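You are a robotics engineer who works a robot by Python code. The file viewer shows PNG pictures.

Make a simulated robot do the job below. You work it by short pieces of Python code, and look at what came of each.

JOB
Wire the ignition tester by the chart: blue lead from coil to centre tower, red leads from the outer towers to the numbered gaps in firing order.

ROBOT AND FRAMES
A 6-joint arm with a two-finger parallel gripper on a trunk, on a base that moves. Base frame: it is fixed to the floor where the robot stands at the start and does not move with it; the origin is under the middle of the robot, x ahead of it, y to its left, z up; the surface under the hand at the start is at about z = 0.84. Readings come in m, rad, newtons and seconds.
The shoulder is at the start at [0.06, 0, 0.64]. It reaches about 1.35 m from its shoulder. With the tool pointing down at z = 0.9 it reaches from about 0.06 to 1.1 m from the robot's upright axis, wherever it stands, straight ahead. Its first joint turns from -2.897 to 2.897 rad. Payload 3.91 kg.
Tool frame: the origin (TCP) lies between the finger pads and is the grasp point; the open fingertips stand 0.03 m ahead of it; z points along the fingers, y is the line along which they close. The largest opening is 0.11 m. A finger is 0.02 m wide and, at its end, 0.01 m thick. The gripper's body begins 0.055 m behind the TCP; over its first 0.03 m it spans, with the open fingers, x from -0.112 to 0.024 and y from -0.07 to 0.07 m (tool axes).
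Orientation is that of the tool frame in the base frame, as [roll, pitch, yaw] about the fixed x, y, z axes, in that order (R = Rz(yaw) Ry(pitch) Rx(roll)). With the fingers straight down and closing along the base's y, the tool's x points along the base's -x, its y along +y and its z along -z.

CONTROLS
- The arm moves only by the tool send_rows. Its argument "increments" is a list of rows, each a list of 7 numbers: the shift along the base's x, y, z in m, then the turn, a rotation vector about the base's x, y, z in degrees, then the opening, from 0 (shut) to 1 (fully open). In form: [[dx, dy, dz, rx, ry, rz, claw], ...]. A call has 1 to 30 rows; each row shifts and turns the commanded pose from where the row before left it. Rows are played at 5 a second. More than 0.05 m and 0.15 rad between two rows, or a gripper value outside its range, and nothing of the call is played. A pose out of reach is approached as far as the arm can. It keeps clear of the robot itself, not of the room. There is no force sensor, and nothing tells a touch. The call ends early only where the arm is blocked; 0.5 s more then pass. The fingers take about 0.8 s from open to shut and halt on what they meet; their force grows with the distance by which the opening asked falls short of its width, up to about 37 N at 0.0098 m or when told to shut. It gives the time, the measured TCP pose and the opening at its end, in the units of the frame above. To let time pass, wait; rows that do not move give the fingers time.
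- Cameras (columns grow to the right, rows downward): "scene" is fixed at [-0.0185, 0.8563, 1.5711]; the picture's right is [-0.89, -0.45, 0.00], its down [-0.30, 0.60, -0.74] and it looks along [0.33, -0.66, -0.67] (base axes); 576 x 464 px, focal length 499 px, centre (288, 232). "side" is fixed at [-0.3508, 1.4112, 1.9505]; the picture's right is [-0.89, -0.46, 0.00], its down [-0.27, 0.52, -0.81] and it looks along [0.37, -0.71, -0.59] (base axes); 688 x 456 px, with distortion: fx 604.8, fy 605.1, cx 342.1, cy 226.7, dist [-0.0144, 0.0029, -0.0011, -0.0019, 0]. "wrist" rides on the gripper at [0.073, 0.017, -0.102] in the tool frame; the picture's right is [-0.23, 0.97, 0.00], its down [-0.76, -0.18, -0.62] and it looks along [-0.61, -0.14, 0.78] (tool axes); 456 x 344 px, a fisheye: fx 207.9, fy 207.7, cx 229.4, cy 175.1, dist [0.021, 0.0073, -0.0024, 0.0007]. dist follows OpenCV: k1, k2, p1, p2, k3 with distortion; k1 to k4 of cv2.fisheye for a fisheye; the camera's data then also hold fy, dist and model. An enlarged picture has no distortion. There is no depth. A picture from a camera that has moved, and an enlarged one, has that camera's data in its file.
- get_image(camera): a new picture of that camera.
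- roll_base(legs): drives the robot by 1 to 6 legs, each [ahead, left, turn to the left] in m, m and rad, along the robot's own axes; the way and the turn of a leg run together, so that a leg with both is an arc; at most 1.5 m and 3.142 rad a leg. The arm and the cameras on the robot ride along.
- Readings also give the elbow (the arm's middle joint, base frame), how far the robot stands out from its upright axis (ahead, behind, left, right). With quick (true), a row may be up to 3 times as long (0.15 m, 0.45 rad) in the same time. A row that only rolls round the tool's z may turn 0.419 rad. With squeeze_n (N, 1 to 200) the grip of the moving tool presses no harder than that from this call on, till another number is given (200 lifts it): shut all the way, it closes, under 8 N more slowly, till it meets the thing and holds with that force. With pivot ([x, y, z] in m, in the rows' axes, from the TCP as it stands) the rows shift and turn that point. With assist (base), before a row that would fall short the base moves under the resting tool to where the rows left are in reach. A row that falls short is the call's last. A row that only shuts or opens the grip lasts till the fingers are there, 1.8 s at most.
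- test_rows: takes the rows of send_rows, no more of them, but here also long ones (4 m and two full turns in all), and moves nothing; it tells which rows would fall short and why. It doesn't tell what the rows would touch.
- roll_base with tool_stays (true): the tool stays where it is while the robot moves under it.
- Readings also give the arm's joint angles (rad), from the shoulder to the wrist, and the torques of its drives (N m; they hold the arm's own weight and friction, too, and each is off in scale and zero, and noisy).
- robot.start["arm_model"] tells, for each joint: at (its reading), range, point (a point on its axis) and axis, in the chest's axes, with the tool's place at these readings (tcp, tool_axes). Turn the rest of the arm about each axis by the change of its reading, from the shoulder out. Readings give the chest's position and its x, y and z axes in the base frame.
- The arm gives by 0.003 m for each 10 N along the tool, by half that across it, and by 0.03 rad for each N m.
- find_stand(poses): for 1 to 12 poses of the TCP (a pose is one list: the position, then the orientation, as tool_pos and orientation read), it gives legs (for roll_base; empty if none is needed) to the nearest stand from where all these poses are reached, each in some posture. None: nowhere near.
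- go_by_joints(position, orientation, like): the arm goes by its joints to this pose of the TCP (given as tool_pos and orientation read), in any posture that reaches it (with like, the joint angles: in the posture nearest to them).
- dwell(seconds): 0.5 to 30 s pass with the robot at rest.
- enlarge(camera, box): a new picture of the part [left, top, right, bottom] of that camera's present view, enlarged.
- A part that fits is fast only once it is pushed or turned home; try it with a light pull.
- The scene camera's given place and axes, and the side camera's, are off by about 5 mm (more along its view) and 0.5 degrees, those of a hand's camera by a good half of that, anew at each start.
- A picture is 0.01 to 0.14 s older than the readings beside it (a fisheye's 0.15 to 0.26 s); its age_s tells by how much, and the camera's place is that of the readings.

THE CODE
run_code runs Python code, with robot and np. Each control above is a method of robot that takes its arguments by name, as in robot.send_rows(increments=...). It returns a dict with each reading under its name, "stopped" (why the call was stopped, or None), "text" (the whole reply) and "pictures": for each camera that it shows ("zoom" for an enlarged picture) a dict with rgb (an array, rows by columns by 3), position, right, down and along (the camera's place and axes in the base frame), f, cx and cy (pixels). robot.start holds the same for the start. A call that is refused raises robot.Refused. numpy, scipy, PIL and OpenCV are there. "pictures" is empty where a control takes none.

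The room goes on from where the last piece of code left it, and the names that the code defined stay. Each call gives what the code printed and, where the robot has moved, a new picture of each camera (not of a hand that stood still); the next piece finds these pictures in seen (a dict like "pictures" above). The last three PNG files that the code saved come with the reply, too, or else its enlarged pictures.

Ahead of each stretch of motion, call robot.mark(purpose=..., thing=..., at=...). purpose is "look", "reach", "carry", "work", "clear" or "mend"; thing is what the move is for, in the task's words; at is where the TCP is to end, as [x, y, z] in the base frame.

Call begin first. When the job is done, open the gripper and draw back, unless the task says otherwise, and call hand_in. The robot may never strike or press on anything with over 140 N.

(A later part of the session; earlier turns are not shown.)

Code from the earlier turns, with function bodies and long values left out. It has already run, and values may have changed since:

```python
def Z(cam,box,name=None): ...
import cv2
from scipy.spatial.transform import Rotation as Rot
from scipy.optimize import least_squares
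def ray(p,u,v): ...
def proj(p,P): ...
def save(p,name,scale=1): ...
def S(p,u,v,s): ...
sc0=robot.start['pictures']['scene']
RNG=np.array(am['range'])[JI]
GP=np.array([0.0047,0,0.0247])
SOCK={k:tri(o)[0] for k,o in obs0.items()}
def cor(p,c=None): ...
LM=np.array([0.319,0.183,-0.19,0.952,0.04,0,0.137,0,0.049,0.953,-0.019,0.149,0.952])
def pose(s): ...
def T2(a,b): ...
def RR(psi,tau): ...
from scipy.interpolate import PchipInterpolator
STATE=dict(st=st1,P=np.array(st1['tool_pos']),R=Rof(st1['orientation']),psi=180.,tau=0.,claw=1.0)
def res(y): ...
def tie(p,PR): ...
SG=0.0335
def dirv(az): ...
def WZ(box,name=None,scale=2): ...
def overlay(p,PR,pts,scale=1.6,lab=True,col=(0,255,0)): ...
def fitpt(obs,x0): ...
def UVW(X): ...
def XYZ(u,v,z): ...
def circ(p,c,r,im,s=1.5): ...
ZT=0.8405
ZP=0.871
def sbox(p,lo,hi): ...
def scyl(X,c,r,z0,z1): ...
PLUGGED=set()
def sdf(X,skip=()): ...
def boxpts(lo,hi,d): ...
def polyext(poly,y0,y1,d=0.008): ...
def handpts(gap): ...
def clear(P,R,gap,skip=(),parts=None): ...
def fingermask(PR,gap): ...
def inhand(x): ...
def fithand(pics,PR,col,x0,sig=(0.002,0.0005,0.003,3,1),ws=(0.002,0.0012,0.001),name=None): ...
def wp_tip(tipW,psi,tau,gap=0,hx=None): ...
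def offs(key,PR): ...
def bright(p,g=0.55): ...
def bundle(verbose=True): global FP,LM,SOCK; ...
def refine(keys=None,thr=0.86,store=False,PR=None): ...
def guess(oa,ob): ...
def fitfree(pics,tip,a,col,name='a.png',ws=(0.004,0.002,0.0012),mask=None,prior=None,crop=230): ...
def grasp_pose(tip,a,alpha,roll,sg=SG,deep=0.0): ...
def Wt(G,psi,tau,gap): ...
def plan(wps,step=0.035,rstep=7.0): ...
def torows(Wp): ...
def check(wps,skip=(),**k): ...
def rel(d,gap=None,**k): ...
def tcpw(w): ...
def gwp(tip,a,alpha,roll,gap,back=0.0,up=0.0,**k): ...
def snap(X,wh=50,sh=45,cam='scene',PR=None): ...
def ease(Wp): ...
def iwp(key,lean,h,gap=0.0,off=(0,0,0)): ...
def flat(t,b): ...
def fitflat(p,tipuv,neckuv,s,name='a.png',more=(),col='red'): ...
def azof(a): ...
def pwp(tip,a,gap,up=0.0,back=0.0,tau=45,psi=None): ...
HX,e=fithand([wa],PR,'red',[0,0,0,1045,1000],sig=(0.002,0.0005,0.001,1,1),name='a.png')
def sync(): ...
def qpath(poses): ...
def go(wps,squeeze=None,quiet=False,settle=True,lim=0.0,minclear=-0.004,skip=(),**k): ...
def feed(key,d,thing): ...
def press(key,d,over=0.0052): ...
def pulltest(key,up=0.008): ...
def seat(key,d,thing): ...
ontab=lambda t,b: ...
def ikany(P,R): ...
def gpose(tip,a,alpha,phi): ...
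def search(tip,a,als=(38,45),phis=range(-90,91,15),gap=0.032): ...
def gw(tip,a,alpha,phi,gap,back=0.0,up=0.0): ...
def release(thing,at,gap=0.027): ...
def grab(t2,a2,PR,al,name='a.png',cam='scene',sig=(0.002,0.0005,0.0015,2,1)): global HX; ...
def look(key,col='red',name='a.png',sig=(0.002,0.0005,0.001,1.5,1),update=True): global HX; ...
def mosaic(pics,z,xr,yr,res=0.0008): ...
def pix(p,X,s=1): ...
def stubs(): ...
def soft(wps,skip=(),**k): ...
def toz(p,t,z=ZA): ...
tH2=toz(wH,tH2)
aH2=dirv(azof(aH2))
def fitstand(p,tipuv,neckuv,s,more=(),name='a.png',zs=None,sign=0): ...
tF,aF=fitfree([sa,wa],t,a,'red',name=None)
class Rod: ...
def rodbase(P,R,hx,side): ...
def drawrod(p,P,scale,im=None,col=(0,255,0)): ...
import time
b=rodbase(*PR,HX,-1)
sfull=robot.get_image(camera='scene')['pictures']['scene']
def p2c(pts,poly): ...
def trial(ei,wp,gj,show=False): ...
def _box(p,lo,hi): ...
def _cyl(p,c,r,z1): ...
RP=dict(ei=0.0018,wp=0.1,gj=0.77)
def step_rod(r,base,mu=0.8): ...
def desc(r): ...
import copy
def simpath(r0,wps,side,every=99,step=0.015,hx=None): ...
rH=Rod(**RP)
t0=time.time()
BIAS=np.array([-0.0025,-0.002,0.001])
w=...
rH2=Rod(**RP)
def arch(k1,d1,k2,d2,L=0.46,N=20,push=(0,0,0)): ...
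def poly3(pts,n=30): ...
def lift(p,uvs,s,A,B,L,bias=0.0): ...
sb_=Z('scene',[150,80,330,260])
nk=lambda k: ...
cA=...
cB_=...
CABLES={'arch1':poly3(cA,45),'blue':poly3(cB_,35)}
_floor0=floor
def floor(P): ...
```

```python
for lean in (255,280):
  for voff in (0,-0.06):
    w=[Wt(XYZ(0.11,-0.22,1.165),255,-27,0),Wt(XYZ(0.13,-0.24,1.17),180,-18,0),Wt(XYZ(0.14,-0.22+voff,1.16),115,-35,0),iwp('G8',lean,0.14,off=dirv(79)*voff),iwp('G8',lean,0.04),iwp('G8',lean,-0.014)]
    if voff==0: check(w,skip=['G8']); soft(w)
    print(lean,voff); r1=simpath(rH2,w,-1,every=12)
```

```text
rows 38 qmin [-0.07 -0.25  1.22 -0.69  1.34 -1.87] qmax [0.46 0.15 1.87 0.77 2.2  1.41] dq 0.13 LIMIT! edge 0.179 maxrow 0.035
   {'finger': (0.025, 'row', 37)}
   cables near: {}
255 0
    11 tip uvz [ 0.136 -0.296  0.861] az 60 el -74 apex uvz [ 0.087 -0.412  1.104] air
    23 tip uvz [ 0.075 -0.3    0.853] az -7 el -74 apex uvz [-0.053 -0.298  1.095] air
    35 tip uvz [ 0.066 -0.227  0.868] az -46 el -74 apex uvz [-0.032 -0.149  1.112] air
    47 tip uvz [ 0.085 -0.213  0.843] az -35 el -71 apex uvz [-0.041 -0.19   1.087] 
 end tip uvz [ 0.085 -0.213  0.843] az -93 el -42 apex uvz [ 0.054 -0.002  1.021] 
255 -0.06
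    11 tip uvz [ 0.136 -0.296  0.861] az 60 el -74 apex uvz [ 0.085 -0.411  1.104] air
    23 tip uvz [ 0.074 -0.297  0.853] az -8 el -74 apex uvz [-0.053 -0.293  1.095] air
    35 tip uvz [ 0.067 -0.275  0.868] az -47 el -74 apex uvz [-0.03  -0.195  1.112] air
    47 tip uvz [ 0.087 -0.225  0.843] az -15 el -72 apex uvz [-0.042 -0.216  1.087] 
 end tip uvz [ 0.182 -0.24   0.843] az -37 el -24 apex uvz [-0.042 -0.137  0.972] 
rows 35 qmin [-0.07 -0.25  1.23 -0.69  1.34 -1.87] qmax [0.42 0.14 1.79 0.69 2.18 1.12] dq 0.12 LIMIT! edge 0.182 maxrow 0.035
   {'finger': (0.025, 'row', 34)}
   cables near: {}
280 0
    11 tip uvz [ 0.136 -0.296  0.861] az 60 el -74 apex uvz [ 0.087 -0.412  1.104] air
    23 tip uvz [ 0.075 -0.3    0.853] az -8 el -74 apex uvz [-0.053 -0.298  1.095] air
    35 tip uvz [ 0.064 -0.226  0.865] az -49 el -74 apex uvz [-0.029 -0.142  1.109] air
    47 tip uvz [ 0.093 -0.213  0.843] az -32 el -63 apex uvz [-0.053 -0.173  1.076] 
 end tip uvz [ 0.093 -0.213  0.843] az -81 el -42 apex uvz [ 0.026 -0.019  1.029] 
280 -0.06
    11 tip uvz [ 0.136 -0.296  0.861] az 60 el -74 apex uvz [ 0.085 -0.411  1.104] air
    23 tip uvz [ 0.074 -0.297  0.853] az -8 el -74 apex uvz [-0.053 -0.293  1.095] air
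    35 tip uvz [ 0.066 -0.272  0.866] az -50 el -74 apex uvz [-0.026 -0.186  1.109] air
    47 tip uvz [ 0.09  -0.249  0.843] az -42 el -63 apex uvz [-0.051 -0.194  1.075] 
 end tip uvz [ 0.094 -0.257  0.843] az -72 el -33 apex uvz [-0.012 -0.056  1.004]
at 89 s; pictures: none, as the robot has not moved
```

```python
def eg(s,xf,base,pin,floor):
    x=xf.reshape(-1,3); P,F,Re=s.shape(x,base); f=np.zeros_like(P)
    w=np.zeros(len(P)); w[:-2]+=s.l/2; w[1:-1]+=s.l/2; w[-2]+=s.wp*0.55; w[-1]+=s.wp*0.45
    E=0.5*(s.K*x*x).sum()+w@P[:,2]; f[:,2]-=w; kk=300.; M=np.zeros(3)
    if floor is not None:
        h,n=floor(P); pen=np.clip(0.003-h,0,None); pen[-2]=max(0,0.008-h[-2]); pen[:2]=0
        if getattr(s,'Rt',None) is not None: pen[-4:]=0
        E+=0.5*kk*pen@pen; f+=kk*pen[:,None]*n; s.Nf=kk*pen[-1]*n[-1,2]
    if pin is not None:
        X,k=pin; d=(P[-1]-X)*k; E+=0.5*kk*d@(P[-1]-X); f[-1]-=kk*d
    if getattr(s,'Rt',None) is not None:
        v=Rot.from_matrix(Re@s.Rt.T).as_rotvec(); E+=0.5*v@v; M=-v
    fs=np.cumsum(f[::-1],0)[::-1]; ms=np.cumsum(np.cross(P,f)[::-1],0)[::-1]
    tau=ms[1:]-np.cross(P[:-1],fs[1:])+M; tl=np.einsum('nji,nj->ni',F,tau)
    th=np.linalg.norm(x,axis=1)[:,None]+1e-9; c1=np.cross(x,tl); tl=tl-(1-np.cos(th))/th**2*c1+(th-np.sin(th))/th**3*np.cross(x,c1)
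    return E*100,100*(s.K*x-tl).ravel()
Rod.eg=eg
def with_state(G,R,fn):
    old=dict(STATE); STATE.update(P=G-R@GP,R=R)
    try: return fn()
    finally: STATE.update(old)
def simsecond(r0,base,Pg,Rg,wps):
    r=copy.deepcopy(r0); P,_,Re=r.shape(r.x,base); tl=Rg.T@(P[-1]-Pg); Rl=Rg.T@Re
    poses=with_state(Pg+Rg@GP,Rg,lambda:torows(plan(wps,step=0.012,rstep=5))[1])
    for P,R in poses:
        r.Rt=R@Rl; r.solve(base,pin=(P+R@tl,np.ones(3)),floor=floor,it=150)
    print(UVW(r.P[::3]).round(2).tolist()); return r
def endbase(w,side): return rodbase(w[0]+BIAS-w[1]@GP,w[1],HX,side)
opts={
'beta':[Wt(XYZ(0.10,-0.20,1.10),255,-27,0),Wt(XYZ(0.11,-0.21,1.10),190,-10,0),Wt(XYZ(0.13,-0.21,1.08),125,-25,0),iwp('G8',262,0.06),iwp('G8',260,-0.014)],
'plate':[Wt(XYZ(0.10,-0.21,1.18),255,-20,0),Wt(XYZ(0.09,-0.17,1.20),190,-5,0),Wt(XYZ(0.08,-0.08,1.20),135,-15,0),iwp(XYZ(0.09,-0.09,0.948),285,0.16),iwp(XYZ(0.12,-0.14,0.948),290,0.07),iwp('G8',290,0.03),iwp('G8',290,-0.014)]}
RES={}
for k,w in opts.items():
    print(k); check(w,skip=['G8']); soft(w); r1=simpath(rH2,w,-1,every=10); RES[k]=r1
    Pg,Rg,h=gpose(r1.P[-1],r1.a,43,0); ps=azof(Rg[:,0])%360; print('grasp psi',ps,clear(Pg,Rg,0.03)[:3])
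    G=Pg+Rg@GP; w2=[(G+[0,0,0.05],Rg,0),Wt(XYZ(-0.08,-0.17,1.03),(ps+320)/2 if ps>150 else 200,-10,0),iwp(XYZ(-0.135,-0.04,0.951),135,0.04),iwp(XYZ(-0.095,0.045,0.951),140,0.02),iwp('T2',140,-0.014)]
    RES[k+'2']=simsecond(r1,endbase(w[-1],-1),Pg,Rg,w2)
im=drawrod(sfull,RES['beta2'].P,2); im=drawrod(sfull,RES['plate2'].P,2,im,(255,255,0)); save(im,'a.png')
```

```text
beta
rows 36 qmin [-0.08 -0.26  1.46 -0.69  1.33 -1.86] qmax [0.45 0.07 1.84 0.75 1.95 1.25] dq 0.11 ok edge 0.199 maxrow 0.034
   {'finger': (0.025, 'row', 35)}
   cables near: {}
    9 tip uvz [ 0.149 -0.213  0.843] az 72 el -55 apex uvz [ 0.122 -0.392  1.052] 
    19 tip uvz [ 0.147 -0.215  0.843] az 27 el -43 apex uvz [-0.032 -0.334  1.017] 
    29 tip uvz [ 0.147 -0.215  0.843] az -6 el -42 apex uvz [-0.069 -0.212  1.016] 
    39 tip uvz [ 0.144 -0.222  0.843] az -34 el -47 apex uvz [-0.03  -0.113  1.029] 
    49 tip uvz [ 0.144 -0.222  0.843] az -32 el -42 apex uvz [-0.051 -0.149  1.029] 
 end tip uvz [ 0.194 -0.235  0.843] az -29 el -21 apex uvz [-0.045 -0.165  0.967] 
grasp psi 150.91043873201 [(-0.0148, 'finger', 'row'), (-0.0099, 'rail', 'row'), (0.0027, 'body', 'G8')]
[[0.14, -0.18, 0.99], [0.11, -0.16, 1.05], [0.05, -0.14, 1.07], [-0.01, -0.14, 1.09], [-0.01, -0.12, 1.05], [-0.0, -0.05, 1.05], [-0.02, 0.01, 1.03], [-0.03, 0.03, 0.93]]
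plate
rows 38 qmin [-0.07 -0.25  1.31 -0.67  1.34 -1.89] qmax [0.38 0.13 1.78 0.72 2.04 1.19] dq 0.14 LIMIT! edge 0.184 maxrow 0.034
   {'finger': (0.025, 'row', 37)}
   cables near: {}
    9 tip uvz [ 0.137 -0.277  0.866] az 68 el -74 apex uvz [ 0.104 -0.4    1.108] air
    19 tip uvz [ 0.066 -0.268  0.865] az 9 el -73 apex uvz [-0.058 -0.302  1.106] air
    29 tip uvz [ 0.016 -0.17   0.874] az -41 el -70 apex uvz [-0.104 -0.098  1.109] 
    39 tip uvz [ 0.012 -0.076  0.885] az -62 el -73 apex uvz [-0.066  0.028  1.126] air
    49 tip uvz [ 0.031 -0.101  0.874] az 81 el -50 apex uvz [ 0.011 -0.285  1.081] 
 end tip uvz [ 0.031 -0.101  0.874] az 97 el -12 apex uvz [ 0.091 -0.353  0.968] 
grasp psi 276.6952029526126 [(0.0013, 'rail', 'G8'), (0.0021, 'finger', 'plate'), (0.0063, 'body', 'G8')]
[[0.14, -0.18, 0.99], [0.11, -0.16, 1.05], [0.06, -0.13, 1.08], [0.0, -0.13, 1.11], [-0.01, -0.11, 1.07], [-0.0, -0.05, 1.06], [-0.02, 0.01, 1.03], [-0.03, 0.03, 0.93]]
at 89 s; pictures: a.png
```

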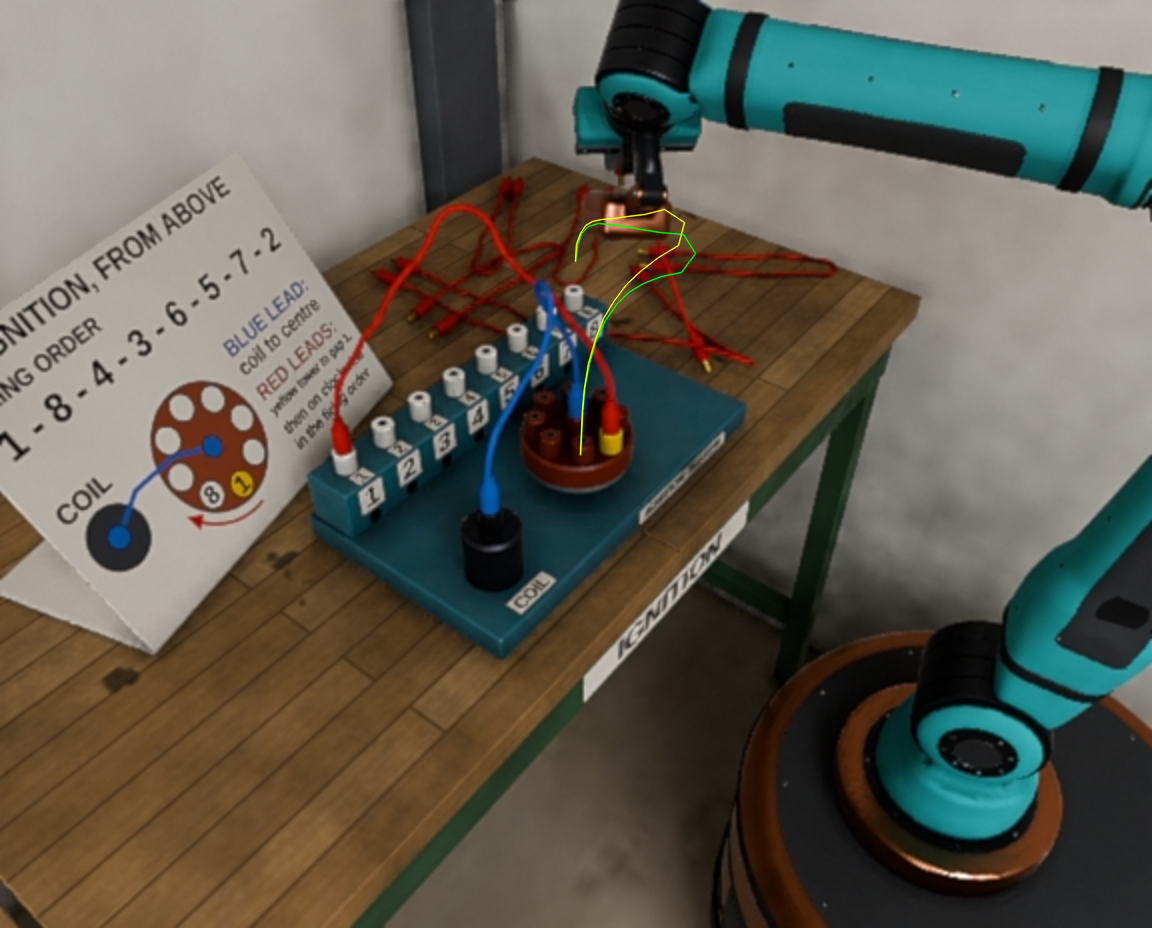

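```python
def bestgrasp(tip,a,als=(43,),phis=range(-75,76,15),psir=(20,335),gap=0.03,top=1):
    out=[]
    for al in als:
        for phi in phis:
            P,R,h=gpose(tip,a,al,phi); ps=azof(R[:,0])%360
            if not psir[0]<ps<psir[1]: continue
            cs=clear(P,R,gap); c=min(min(x[0]+(0.012 if x[1]=='finger' else 0) for x in cs),0.03)
            if c<-0.002: continue
            q=ikany(P,R)
            if np.isnan(q).any() or ((q<RNG[:,0]+.05)|(q>RNG[:,1]-.05)).any() or q[4]<0.3: continue
            out.append((round(c-abs(phi)*1e-4,3),al,phi,round(ps)))
    return sorted(out)[::-1][:top]
def scan(key,lean,side,tips,h0=0.14):
    for u,v in tips:
        z=(ZP if (u>-0.081 and abs(v)<0.21) else ZT)+0.003; T=XYZ(u,v,z); r=Rod(**RP); r.x[:4,1]=0.3
        for h in (h0,h0*0.6,h0*0.3,-0.014):
            r.solve(endbase(iwp(key,lean,h),side),pin=(T,np.ones(3)),floor=floor)
        F=-300*(r.P[-1]-T); r.anchor=T
        print((u,v),desc(r)[28:],'mu %.2f'%(np.hypot(*F[:2])/max(F[2]+r.Nf,1e-6)),bestgrasp(r.P[-1],r.a))
PLUGGED.add('G8')
for lean in (260,285):
    print(lean); scan('G8',lean,-1,[(0.03,-0.1),(-0.03,-0.1),(0.03,-0.16),(-0.03,-0.16),(-0.07,-0.16),(0.03,-0.225),(-0.03,-0.225),(-0.08,-0.225),(0.06,-0.3),(0,-0.3),(-0.06,-0.3)])
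PLUGGED.discard('G8')
```

```text
260
(0.03, -0.1) 4] az 93 el -13 apex uvz [ 0.081 -0.353  0.974]  mu 0.21 [(0.008, 43, 0, 273)]
(-0.03, -0.1) 4] az 107 el -11 apex uvz [ 0.068 -0.343  0.962]  mu 0.18 [(0.014, 43, 0, 287)]
(0.03, -0.16) 4] az 114 el -17 apex uvz [ 0.177 -0.363  0.989]  mu 0.38 [(0.01, 43, 15, 307)]
(-0.03, -0.16) 4] az 123 el -12 apex uvz [ 0.137 -0.36   0.968]  mu 0.18 [(0.015, 43, 0, 303)]
(-0.07, -0.16) 4] az 129 el -10 apex uvz [ 0.108 -0.353  0.959]  mu 0.21 [(0.013, 43, 0, 309)]
(0.03, -0.225) 4] az -112 el -41 apex uvz [ 0.055 -0.003  1.008]  mu 24199.57 [(0.001, 43, 0, 68)]
(-0.03, -0.225) 4] az -130 el -41 apex uvz [ 0.045 -0.01   1.   ]  mu 30366.48 [(0.002, 43, 15, 61)]
(-0.08, -0.225) 4] az -142 el -40 apex uvz [ 0.028 -0.023  0.994]  mu 51525.48 [(0.004, 43, 30, 59)]
(0.06, -0.3) 3] az -93 el -20 apex uvz [-0.003 -0.059  0.965]  mu 0.17 [(0.012, 43, -15, 75)]
(0, -0.3) 3] az -111 el -19 apex uvz [ 0.007 -0.05   0.96 ]  mu 0.28 [(0.019, 43, 0, 69)]
(-0.06, -0.3) 3] az 167 el -19 apex uvz [ 0.189 -0.349  0.955]  mu 0.26 [(0.005, 43, -30, 323)]
285
(0.03, -0.1) 4] az 96 el -12 apex uvz [ 0.089 -0.353  0.969]  mu 0.13 [(0.007, 43, 15, 289)]
(-0.03, -0.1) 4] az 109 el -10 apex uvz [ 0.07  -0.342  0.96 ]  mu 0.25 [(0.013, 43, 0, 289)]
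(0.03, -0.16) 4] az 118 el -15 apex uvz [ 0.187 -0.359  0.983]  mu 0.31 [(0.009, 43, 15, 311)]
(-0.03, -0.16) 4] az 125 el -11 apex uvz [ 0.139 -0.359  0.965]  mu 0.16 [(0.014, 43, 0, 305)]
(-0.07, -0.16) 4] az 130 el -10 apex uvz [ 0.108 -0.352  0.958]  mu 0.29 [(0.013, 43, 0, 310)]
(0.03, -0.225) 3] az 142 el -26 apex uvz [ 0.239 -0.339  0.986]  mu 0.30 []
(-0.03, -0.225) 3] az 144 el -21 apex uvz [ 0.182 -0.355  0.966]  mu 0.19 [(0.011, 43, 0, 324)]
(-0.08, -0.225) 3] az 148 el -18 apex uvz [ 0.135 -0.355  0.956]  mu 0.36 [(0.008, 43, -15, 316)]
(0.06, -0.3) 3] az -90 el -21 apex uvz [-0.009 -0.063  0.97 ]  mu 0.17 [(0.013, 43, -15, 78)]
(0, -0.3) 3] az -110 el -20 apex uvz [ 0.005 -0.05   0.963]  mu 0.21 [(0.019, 43, 0, 70)]
(-0.06, -0.3) 3] az -126 el -18 apex uvz [ 0.005 -0.056  0.955]  mu 0.39 [(0.018, 43, 0, 54)]
at 89 s; pictures: none, as the robot has not moved
```

```python
def trial2(w,side=-1,r0=None,key='G8',second=True):
    check(w,skip=[key]); soft(w); r1=simpath(r0 or rH2,w,side,every=7)
    PLUGGED.add(key); bg=bestgrasp(r1.P[-1],r1.a); PLUGGED.discard(key); print('grasp',bg)
    if second and bg:
        Pg,Rg,h=gpose(r1.P[-1],r1.a,43,bg[0][2]); ps=bg[0][3]
        G=Pg+Rg@GP; w2=[(G+[0,0,0.05],Rg,0),Wt(XYZ(-0.11,-0.13,1.0),(ps+320)/2 if ps>150 else 200,-10,0),iwp(XYZ(-0.135,-0.04,0.951),135,0.04),iwp(XYZ(-0.095,0.045,0.951),140,0.02),iwp('T2',140,-0.014)]
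        simsecond(r1,endbase(w[-1],side),Pg,Rg,w2)
    return r1
for (u,v) in ((-0.11,-0.2),(-0.09,-0.17)):
    w=[iwp(XYZ(0.03,-0.2,0.948),122,0.2),iwp(XYZ(u,v,0.948),120,0.2),iwp(XYZ(u,v-0.01,0.948),120,0.13),iwp(XYZ(0.0,-0.27,0.948),122,0.07),iwp(XYZ(0.11,-0.21,0.948),128,0.03),iwp('G8',130,0.01),iwp('G8',130,-0.014)]
    trial2(w)
```

```text
rows 19 qmin [-0.31 -0.62  1.78 -0.79  0.94 -2.01] qmax [ 0.06 -0.22  2.1  -0.69  1.59 -1.83] dq 0.11 ok edge 0.237 maxrow 0.035
   {'copper': (0.0137, 'T6', 18), 'finger': (0.0204, 'G7', 18)}
   cables near: {}
    6 tip uvz [ 0.062 -0.161  0.903] az -148 el -74 apex uvz [ 0.152 -0.078  1.15 ] air
    13 tip uvz [-0.041 -0.162  0.903] az -150 el -74 apex uvz [ 0.051 -0.081  1.15 ] air
    20 tip uvz [-0.084 -0.181  0.843] az -153 el -67 apex uvz [ 0.026 -0.09   1.08 ] air
    27 tip uvz [-0.084 -0.194  0.843] az 175 el -48 apex uvz [ 0.102 -0.141  1.042] 
    34 tip uvz [-0.001 -0.259  0.843] az -148 el -35 apex uvz [ 0.158 -0.094  1.001] 
    41 tip uvz [ 0.087 -0.213  0.843] az -109 el -42 apex uvz [0.108 0.007 1.01 ] air
 end tip uvz [ 0.069 -0.219  0.849] az -116 el -33 apex uvz [0.117 0.012 0.993] air
grasp []
rows 19 qmin [-0.37 -0.56  1.78 -0.79  0.94 -2.01] qmax [ 0.06 -0.22  2.09 -0.7   1.6  -1.78] dq 0.11 ok edge 0.237 maxrow 0.034
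   {'copper': (0.0137, 'T6', 18), 'finger': (0.0204, 'G7', 18)}
   cables near: {}
    6 tip uvz [ 0.065 -0.16   0.903] az -148 el -74 apex uvz [ 0.154 -0.077  1.15 ] air
    13 tip uvz [-0.033 -0.136  0.903] az -150 el -74 apex uvz [ 0.059 -0.055  1.15 ] air
    20 tip uvz [-0.047 -0.136  0.874] az 171 el -67 apex uvz [ 0.091 -0.111  1.112] 
    27 tip uvz [-0.047 -0.136  0.874] az 141 el -41 apex uvz [ 0.151 -0.198  1.056] 
    34 tip uvz [-0.047 -0.136  0.874] az 166 el -27 apex uvz [ 0.188 -0.106  1.015] 
    41 tip uvz [-0.047 -0.136  0.874] az -170 el -17 apex uvz [ 0.165 -0.002  0.98 ] 
 end tip uvz [-0.047 -0.136  0.874] az -168 el -16 apex uvz [0.161 0.006 0.975] 
grasp [(0.005, 43, 15, 24)]
[[0.14, -0.17, 0.99], [0.11, -0.16, 1.04], [0.04, -0.15, 1.06], [-0.02, -0.16, 1.05], [-0.02, -0.12, 1.03], [-0.01, -0.05, 1.05], [-0.02, 0.01, 1.03], [-0.03, 0.03, 0.93]]
at 89 s; pictures: none, as the robot has not moved
```

```python
wN=[iwp(XYZ(0.03,-0.2,0.948),118,0.19),iwp(XYZ(-0.09,-0.17,0.948),100,0.2),iwp(XYZ(-0.09,-0.19,0.948),95,0.14),iwp(XYZ(-0.05,-0.29,0.948),95,0.05),iwp(XYZ(0.08,-0.25,0.948),110,0.025),iwp('G8',122,0.01),iwp('G8',122,-0.014)]
wY=[Wt(XYZ(0.08,-0.22,1.18),255,-20,0),Wt(XYZ(0.06,-0.20,1.20),185,-3,0),Wt(XYZ(0.05,-0.16,1.20),125,-20,0),iwp(XYZ(0.04,-0.15,0.948),265,0.18),iwp(XYZ(0.08,-0.21,0.948),265,0.08),iwp(XYZ(0.13,-0.2,0.948),265,0.025),iwp('G8',265,0.01),iwp('G8',265,-0.014)]
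for nm,w in (('noyaw',wN),('yaw',wY)):
    check(w,skip=['G8'])
    for gj,ei in ((0.5,0.0018),(0.77,0.0015),(1.0,0.002)):
        r0=Rod(ei=ei,wp=0.1,gj=gj); r0.x=rH2.x.copy(); r0.anchor=tF.copy(); print(nm,gj,ei,end=''); r1=simpath(r0,w,-1)
```

```text
rows 20 qmin [-0.36 -0.46  1.79 -0.82  1.05 -1.95] qmax [ 0.01 -0.19  2.1  -0.72  1.83 -1.46] dq 0.13 ok edge 0.237 maxrow 0.034
   {'copper': (0.015, 'row', 19), 'finger': (0.0207, 'G7', 19)}
noyaw 0.5 0.0018 end tip uvz [-0.041 -0.167  0.874] az -156 el -12 apex uvz [0.141 0.009 0.973] 
noyaw 0.77 0.0015 end tip uvz [ 0.036 -0.199  0.874] az 166 el -6 apex uvz [ 0.307 -0.206  0.931] 
noyaw 1.0 0.002 end tip uvz [ 0.019 -0.169  0.874] az -150 el -25 apex uvz [0.188 0.006 1.002] 
rows 41 qmin [-0.07 -0.26  1.36 -0.67  1.35 -1.89] qmax [0.53 0.03 1.82 0.76 2.08 1.34] dq 0.13 LIMIT! edge 0.209 maxrow 0.035
   {'finger': (0.025, 'row', 40)}
yaw 0.5 0.0018 end tip uvz [-0.008 -0.164  0.874] az 124 el -12 apex uvz [ 0.162 -0.36   0.97 ] 
yaw 0.77 0.0015 end tip uvz [-0.024 -0.143  0.874] az 121 el -6 apex uvz [ 0.143 -0.352  0.942] 
yaw 1.0 0.002 end tip uvz [-0.01  -0.173  0.874] az 122 el -21 apex uvz [ 0.147 -0.366  0.997]
at 89 s; pictures: none, as the robot has not moved
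```

```python
wY=[Wt(XYZ(0.08,-0.22,1.18),255,-17,0),Wt(XYZ(0.06,-0.20,1.195),185,3,0),Wt(XYZ(0.045,-0.16,1.195),120,-15,0),iwp(XYZ(0.04,-0.15,0.948),260,0.195)]
check(wY); soft(wY); r1=simpath(rH2,wY,-1,every=12)
robot.mark(purpose='carry',thing='red lead',at=tcpw(iwp('G8',262,-0.014)))
go(wY,step=0.03,rstep=7.5)
save(Z('scene',[230,40,430,230]),'b.png',1.5)
```

```text
rows 36 qmin [-0.07 -0.26  1.41 -0.66  1.34 -1.9 ] qmax [ 0.46 -0.09  1.78  0.78  2.    1.44] dq 0.12 LIMIT! edge 0.232 maxrow 0.012
   {}
   cables near: {}
    11 tip uvz [ 0.106 -0.295  0.861] az 56 el -74 apex uvz [ 0.047 -0.408  1.103] air
    23 tip uvz [ 0.014 -0.275  0.848] az -12 el -73 apex uvz [-0.115 -0.262  1.088] air
    35 tip uvz [-0.022 -0.191  0.874] az -60 el -68 apex uvz [-0.114 -0.075  1.105] 
    47 tip uvz [-0.014 -0.117  0.895] az -67 el -74 apex uvz [-0.078 -0.011  1.14 ] air
 end tip uvz [-0.018 -0.151  0.898] az -10 el -74 apex uvz [-0.141 -0.153  1.145] air
t 96.7 gp [0.3234 0.0252 1.1779] err mm [-1.5 -2.1  2.4] rot [ 0.18  0.16 -0.23] gap 0.0155 tq [-1.56, -9.22, 2.58, -26.61, 0.88, 0.77, 0.05]
at 97 s; pictures: scene, wrist, side, b.png
```

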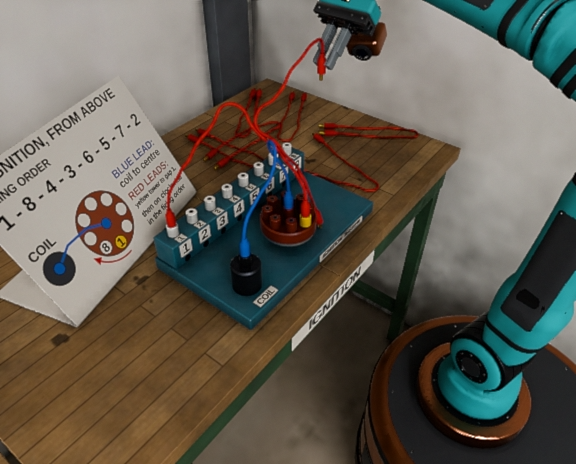

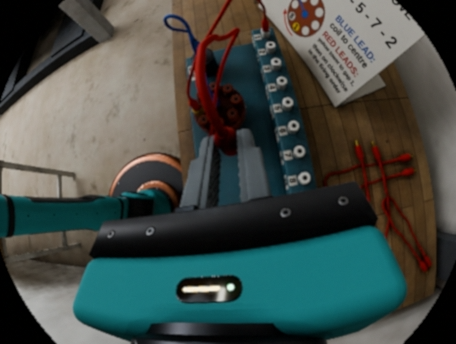

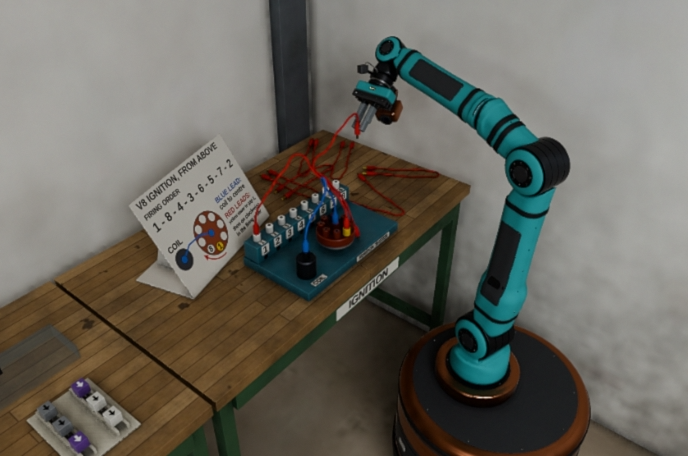

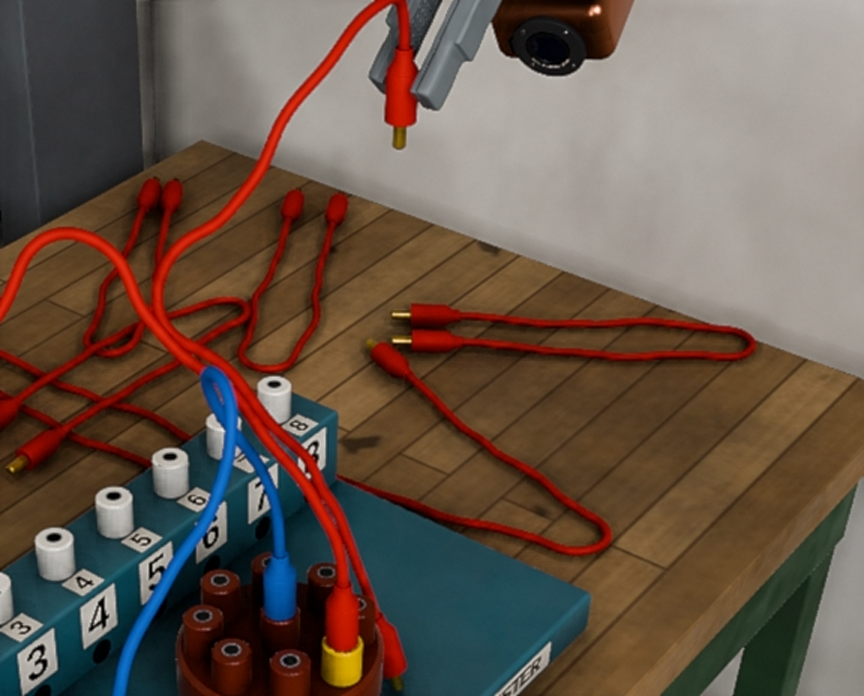

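```python
PR=refine()
wa=tie(Z('wrist',[160,15,270,145]),PR); save(wa,'a.png',2)
sa=Z('scene',[235,85,365,240]); save(sa,'b.png',2)
sb=Z('side',[290,150,380,250]); save(sb,'c.png',1.6)
```

```text
holes ['G7', 'G8', 'T4', 'T5', 'T6', 'T8', 'G4', 'G5', 'G6', 'G2', 'G3'] res 0.67 vs reading [-0.5  0.2 -0.5] vs cmd [-2.  -1.9  1.8] sd [0.19 0.18 0.14]
at 97 s; pictures: a.png, b.png, c.png
```

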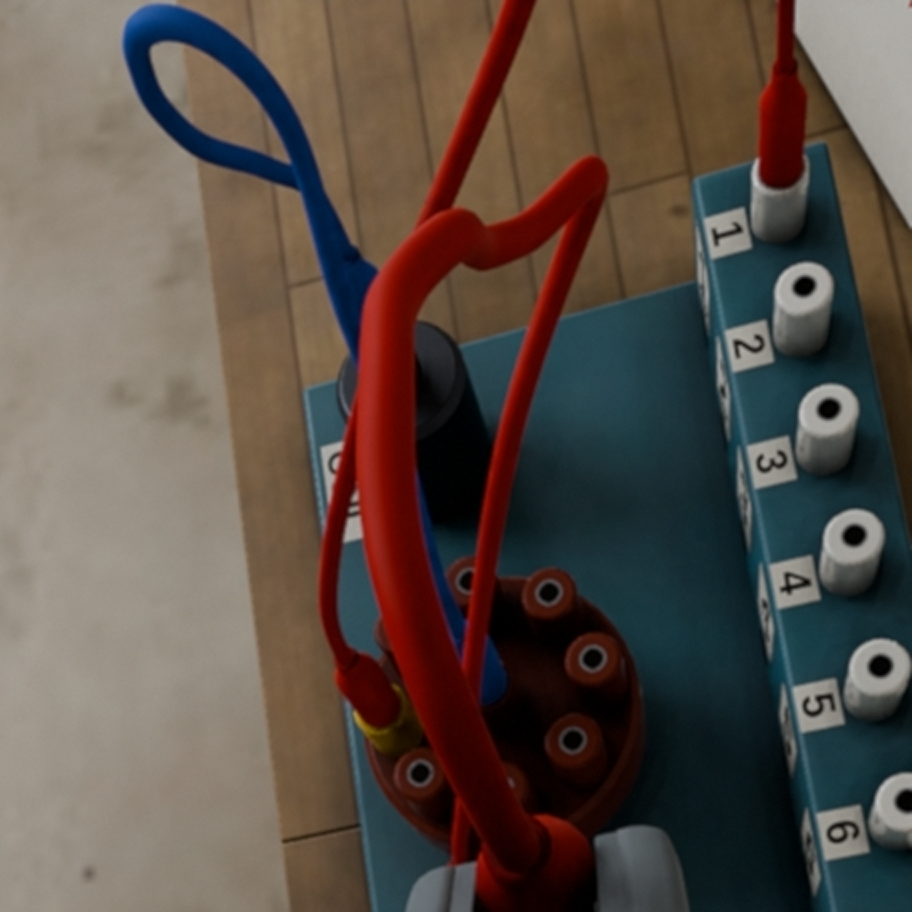

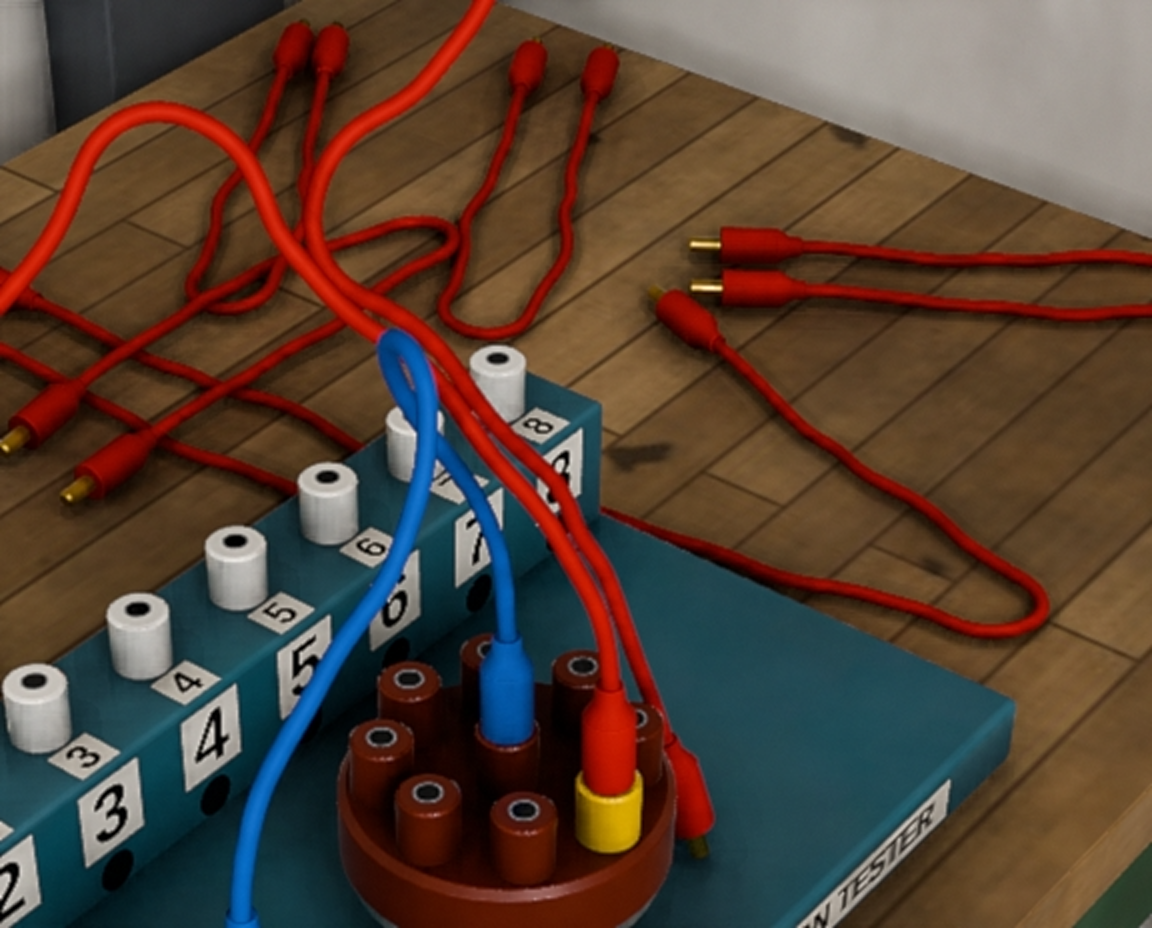

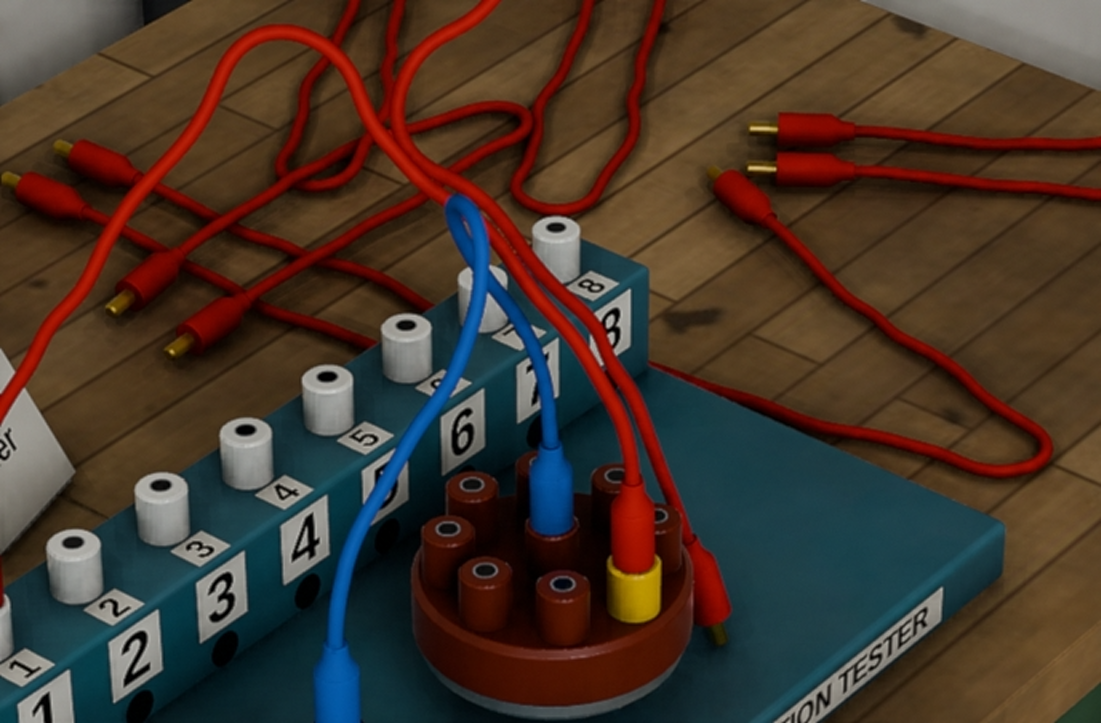

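```python
tN=fitstand(sa,(700,853),(660,735),2,[sb],zs=ZP,name=None)
apx=T2(S(wa,595,170,2),S(sa,315,215,2)); print('apex',UVW(apx[0]),apx[1])
_eg0=eg
def eg2(s,xf,base,pin,floor):
    E,g=_eg0(s,xf,base,pin,floor)
    if s.fr>0:
        d=xf-s.xp.ravel(); q=np.sqrt(d*d+0.004**2); E+=100*s.fr*q.sum(); g=g+100*s.fr*d/q
    return E,g
Rod.eg=eg2; Rod.fr=0.0
_step0=step_rod
def step_rod(r,base,mu=0.8):
    r.xp=r.x.copy(); _step0(r,base,mu)
def simposes(r,G0,R0_,wps,side,hx,step=0.02):
    poses=with_state(G0,R0_,lambda:torows(plan(wps,step=step,rstep=8))[1])
    for P,R in poses: step_rod(r,rodbase(P+BIAS,R,hx,side))
    return poses[-1][0]+poses[-1][1]@GP,poses[-1][1]
Gs=tH2-aH2*SG-BIAS; Rs=RR(271.4,45)
legs=[[(Gs+[0,0,0.035],Rs,0),Wt(XYZ(-0.02,-0.215,0.985),296,0,0),iwp('G8',143,0.03,off=(-0.03,0.003,0)),iwp('G8',145,0.007)],[iwp('G8',140,0.06,off=(-0.01,0,0)),iwp('G8',122,0.135,off=(-0.05,-0.01,0))],wY]
print('seen: 1 tip (-.009,-.257) az164 el-11 | 2 tip (.003,-.266) az161 el-50 | 3 above')
def hist(fr,ei,wp,bend=0.0):
    r=Rod(ei=ei,wp=wp,gj=0.77); r.fr=fr; G,R=Gs,Rs; step_rod(r,rodbase(G+BIAS-R@GP,R,HX,-1))
    if bend:
        bb=rodbase(G+BIAS-R@GP,R,HX,-1); sg=np.sign(bb[1][:,1]@R[:,0]); r.th0[:5,0]=-sg*bend/5; r.R0=Rot.from_rotvec(r.th0).as_matrix()
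    print(fr,ei,wp,bend)
    for w_ in legs: G,R=simposes(r,G,R,w_,-1,HX); print('    ',desc(r))
    return r
t0=time.time()
for prm in ((0.001,0.0015,0.1),(0.003,0.0012,0.1),(0,0.002,0.1,0.6)): rr=hist(*prm); print(time.time()-t0)
```

```text
tip [0.2639 0.1253 0.8718] uvz [-0.0364 -0.064   0.8718] az -151.4 el -73.4 e 0.13
tip [0.2556 0.1455 0.8907] uvz [-0.0484 -0.0457  0.8907] az 129.1 el -7.2 e 0.16
apex [[0.0648 0.0137 1.1218]] [np.float64(0.002210748086539687), np.float64(0.002210748086539615)]
seen: 1 tip (-.009,-.257) az164 el-11 | 2 tip (.003,-.266) az161 el-50 | 3 above
0.001 0.0015 0.1 0.0
     tip uvz [ 0.041 -0.226  0.843] az 177 el -14 apex uvz [ 0.299 -0.21   0.937] 
     tip uvz [ 0.092 -0.217  0.843] az 165 el -58 apex uvz [ 0.252 -0.253  1.065] 
     tip uvz [-0.011 -0.113  0.874] az -96 el -74 apex uvz [-0.022  0.008  1.12 ] 
15.712446451187134
0.003 0.0012 0.1 0.0
     tip uvz [ 0.011 -0.222  0.843] az 172 el -8 apex uvz [ 0.274 -0.241  0.915] 
     tip uvz [ 0.052 -0.215  0.843] az 148 el -48 apex uvz [ 0.207 -0.307  1.05 ] 
     tip uvz [-0.01  -0.146  0.874] az -117 el -61 apex uvz [0.041 0.005 1.099] 
27.28549289703369
0 0.002 0.1 0.6
     tip uvz [ 0.049 -0.223  0.843] az 175 el -20 apex uvz [ 0.302 -0.224  0.947] 
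     tip uvz [ 0.103 -0.213  0.843] az 144 el -65 apex uvz [ 0.223 -0.307  1.069] 
     tip uvz [-0.004 -0.107  0.892] az -111 el -72 apex uvz [0.029 0.024 1.129] air
37.751875162124634
at 97 s; pictures: b.png
```

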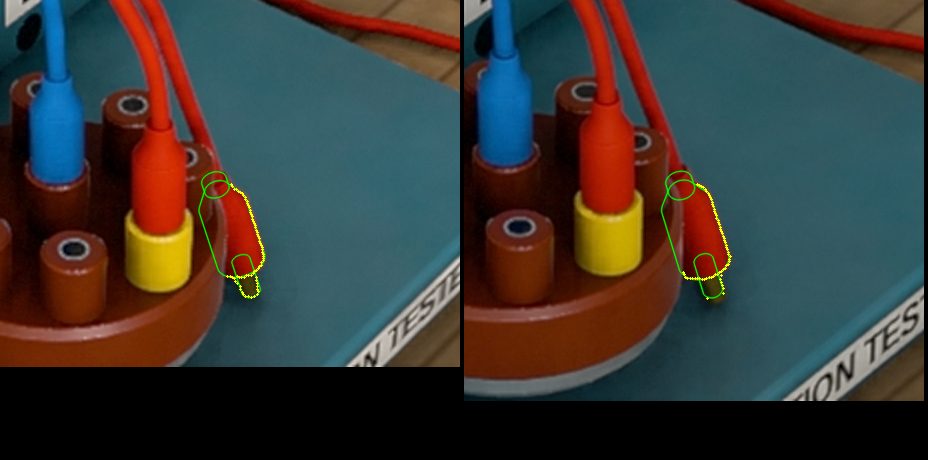

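```python
RP=dict(ei=0.0013,wp=0.1,gj=0.77); Rod.fr=0.003
rN=hist(0.003,0.0013,0.1)
def settle_to(r,tip,side,n=6):
    r=copy.deepcopy(r); P,R=pose(STATE['st']); bb=rodbase(P,R,HX,side); t0=r.P[-1].copy()
    for f in np.linspace(0,1,n+1)[1:]: r.xp=r.x.copy(); r.solve(bb,pin=(t0+(tip-t0)*f,np.ones(3)),floor=floor)
    r.anchor=tip.copy(); print('now',desc(r)); return r
rN=settle_to(rN,tN[0][0]+[0,0,0.002],-1)
for nm,w in dict(back=[Wt(XYZ(0.045,-0.15,1.16),120,-15,0),Wt(XYZ(0.05,-0.17,1.14),185,3,0),Wt(XYZ(0.08,-0.2,1.09),255,-17,0),iwp('G8',122,0.035,off=(-0.015,-0.005,0)),iwp('G8',124,0.01),iwp('G8',124,-0.014)],
   stay=[iwp(XYZ(0.1,-0.2,0.948),255,0.1),iwp('G8',255,0.02),iwp('G8',255,-0.014)]).items():
    print(nm); RES[nm]=trial2(w,r0=rN,second=False)
```

```text
0.003 0.0013 0.1 0.0
     tip uvz [ 0.026 -0.221  0.843] az 173 el -13 apex uvz [ 0.285 -0.239  0.926] 
     tip uvz [ 0.072 -0.214  0.843] az 145 el -53 apex uvz [ 0.212 -0.31   1.059] 
     tip uvz [-0.007 -0.122  0.874] az -118 el -66 apex uvz [0.042 0.013 1.109] 
now tip uvz [-0.036 -0.064  0.874] az -168 el -75 apex uvz [0.039 0.021 1.122] 
back
rows 37 qmin [-0.1  -0.23  1.49 -0.81  1.03 -1.78] qmax [ 0.42 -0.1   2.04  0.69  1.94  1.39] dq 0.12 ok edge 0.233 maxrow 0.034
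   {'finger': (0.0206, 'G7', 36), 'copper': (0.0156, 'T6', 36)}
   cables near: {}
    6 tip uvz [-0.036 -0.064  0.873] az -111 el -82 apex uvz [-0.041  0.032  1.127] 
    13 tip uvz [-0.036 -0.064  0.873] az 24 el -70 apex uvz [-0.147 -0.051  1.117] 
    20 tip uvz [-0.036 -0.064  0.874] az 70 el -42 apex uvz [-0.145 -0.22   1.058] 
    27 tip uvz [-0.033 -0.075  0.874] az 88 el -29 apex uvz [-0.073 -0.301  1.013] 
    34 tip uvz [-0.016 -0.121  0.874] az 101 el -24 apex uvz [ 0.019 -0.36   0.999] 
    41 tip uvz [-0.004 -0.138  0.874] az 121 el -18 apex uvz [ 0.129 -0.354  0.978] 
    48 tip uvz [ 0.013 -0.15   0.874] az 144 el -10 apex uvz [ 0.233 -0.295  0.954] 
 end tip uvz [ 0.322 -0.039  0.843] az 54 el -6 apex uvz [ 0.227 -0.291  0.903] 
grasp [(0.011, 43, 0, 234)]
stay
rows 8 qmin [ 0.46 -0.15  1.65  0.76  1.51  1.23] qmax [ 0.53 -0.02  1.87  0.77  1.82  1.41] dq 0.05 ok edge 0.219 maxrow 0.032
   {'finger': (0.025, 'row', 7)}
   cables near: {}
    6 tip uvz [-0.037 -0.064  0.873] az 167 el -54 apex uvz [ 0.128 -0.017  1.088] 
    13 tip uvz [-0.037 -0.064  0.873] az 169 el -20 apex uvz [ 0.21  -0.02   0.989] 
 end tip uvz [-0.034 -0.073  0.874] az 179 el -18 apex uvz [ 0.211 -0.     0.978] 
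grasp []
at 97 s; pictures: none, as the robot has not moved
```

```python
w=[Wt(XYZ(0.05,-0.19,1.15),118,-15,0),Wt(XYZ(0.05,-0.19,1.13),185,3,0),Wt(XYZ(0.07,-0.2,1.07),255,-17,0),iwp('G8',112,0.035,off=(-0.018,-0.004,0)),iwp('G8',121,0.007)]
r1=trial2(w,r0=rN,second=False)
robot.mark(purpose='mend',thing='red lead',at=tcpw(w[-1]))
go(w,step=0.03,rstep=7.5)
PR,d=look('G8')
save(Z('side',[300,110,470,250]),'b.png',1.5)
```

```text
rows 36 qmin [-0.12 -0.19  1.5  -0.81  1.1  -1.71] qmax [ 0.43 -0.1   2.    0.69  1.94  1.38] dq 0.12 ok edge 0.233 maxrow 0.025
   {'finger': (0.0348, 'G7', 35), 'copper': (0.0328, 'G6', 35)}
   cables near: {}
    6 tip uvz [-0.036 -0.064  0.873] az -155 el -88 apex uvz [-0.037  0.006  1.135] 
    13 tip uvz [-0.036 -0.064  0.873] az 55 el -58 apex uvz [-0.154 -0.116  1.102] 
    20 tip uvz [-0.036 -0.064  0.874] az 77 el -34 apex uvz [-0.134 -0.246  1.036] 
    27 tip uvz [-0.034 -0.075  0.874] az 86 el -24 apex uvz [-0.076 -0.308  0.999] 
    34 tip uvz [-0.023 -0.108  0.874] az 98 el -18 apex uvz [ 0.007 -0.357  0.979] 
    41 tip uvz [-0.009 -0.129  0.874] az 117 el -13 apex uvz [ 0.116 -0.356  0.964] 
    48 tip uvz [ 0.023 -0.157  0.874] az 142 el -6 apex uvz [ 0.244 -0.3    0.949] 
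 end tip uvz [ 0.03  -0.167  0.874] az 148 el -5 apex uvz [ 0.266 -0.287  0.943] 
grasp []
t 105.1 gp [ 0.4146 -0.0152  0.9881] err mm [-3.7 -1.4  1. ] rot [-0.28 -0.04 -0.06] gap 0.0155 tq [-1.91, -8.49, 2.18, -27.81, -0.97, 0.36, 0.02]
holes [] res 0.00 vs reading [0. 0. 0.] vs cmd [-3.7 -1.4  1. ] sd [1.1  1.1  1.01]
in hand [1.18 0.06 0.08] [44.8  0.2] e 0.04
tip-hole mm [-1.19  0.46  6.96] axis [-0.002 -0.007 -1.   ]
at 105 s; pictures: scene, wrist, side, a.png, b.png
```

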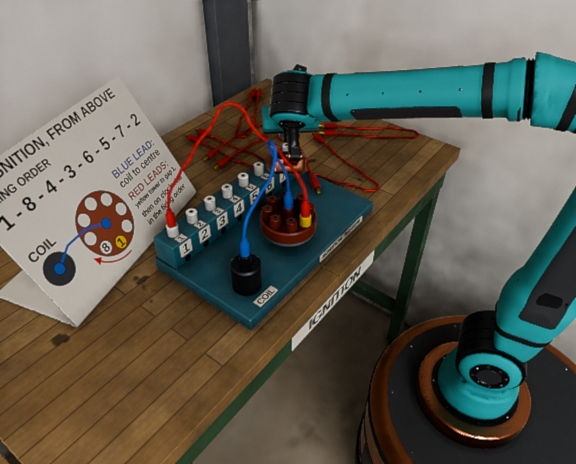

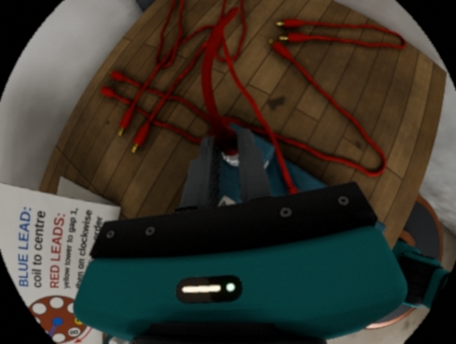

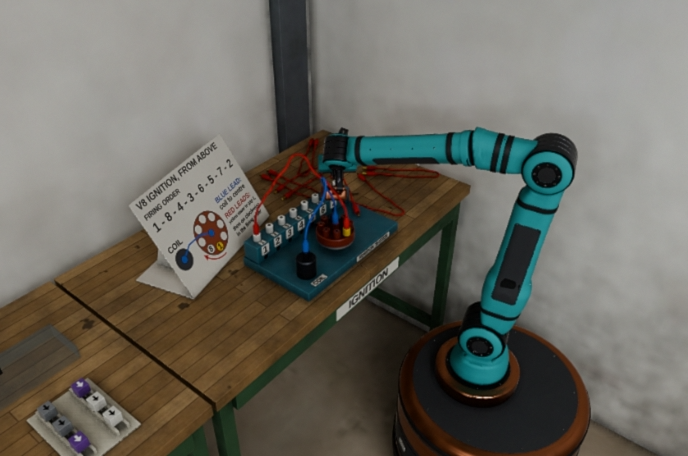

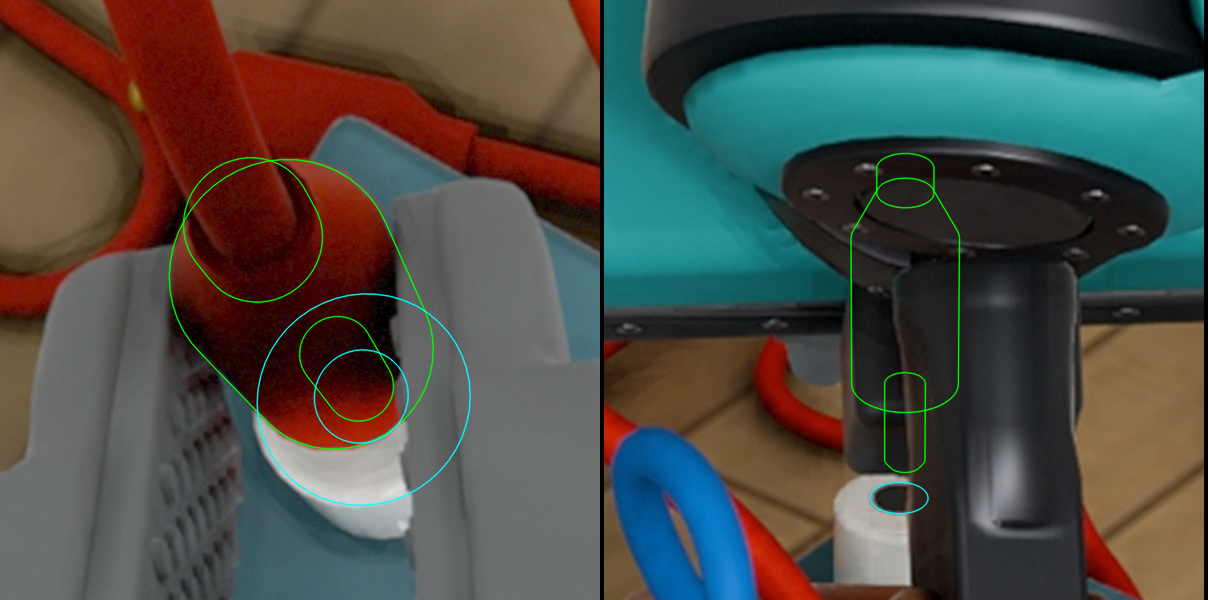

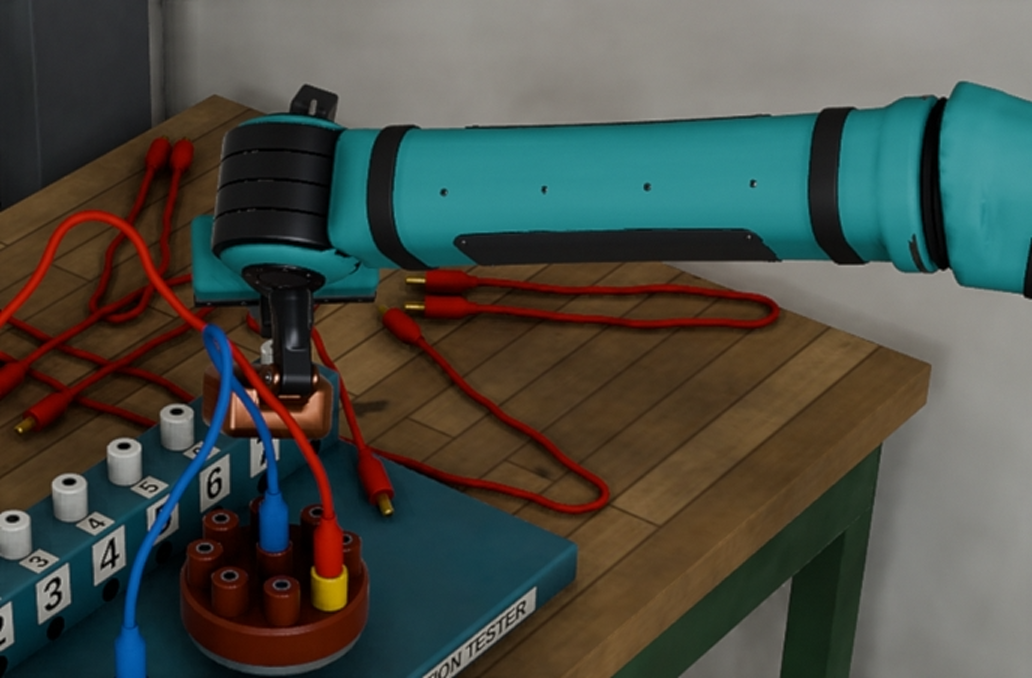

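```python
dG8=d+np.array([-0.0002,-0.0002,0])
sa=Z('scene',[280,155,352,213]); save(sa,'b.png',1.5); sb=Z('side',[330,185,400,235])
def scene_track_init(X,half=30):
    uv=proj(cor(sc0),X)[0]; box=[int(uv[0]-48),int(uv[1]-39),int(uv[0]+48),int(uv[1]+39)]; p=Z('scene',box); c=proj(cor(p),X)[0].astype(int); h=int(half*3)
    return dict(X=np.array(X),box=box,T=p['rgb'][c[1]-h:c[1]+h,c[0]-h:c[0]+h].copy(),c=c,h=h)
def scene_dz(tr,lat):
    p=Z('scene',tr['box']); m=cv2.matchTemplate(p['rgb'],tr['T'],cv2.TM_CCOEFF_NORMED); i,j=np.unravel_index(m.argmax(),m.shape)
    di=0.5*(m[i-1,j]-m[i+1,j])/(m[i-1,j]-2*m[i,j]+m[i+1,j]); dv=i+di+tr['h']-tr['c'][1]; pc=cor(p)
    v0=proj(pc,tr['X'])[0][1]; v1=proj(pc,tr['X']+lat)[0][1]; k=(proj(pc,tr['X']+lat+[0,0,-0.01])[0][1]-v1)/-0.01
    return (dv-(v1-v0))/k,m[i,j]
TR=scene_track_init(PR[0]+PR[1]@np.array([-0.02,0,-0.11]),20); save(TR['T'],'c.png',2)
```

```text
at 105 s; pictures: b.png, c.png
```

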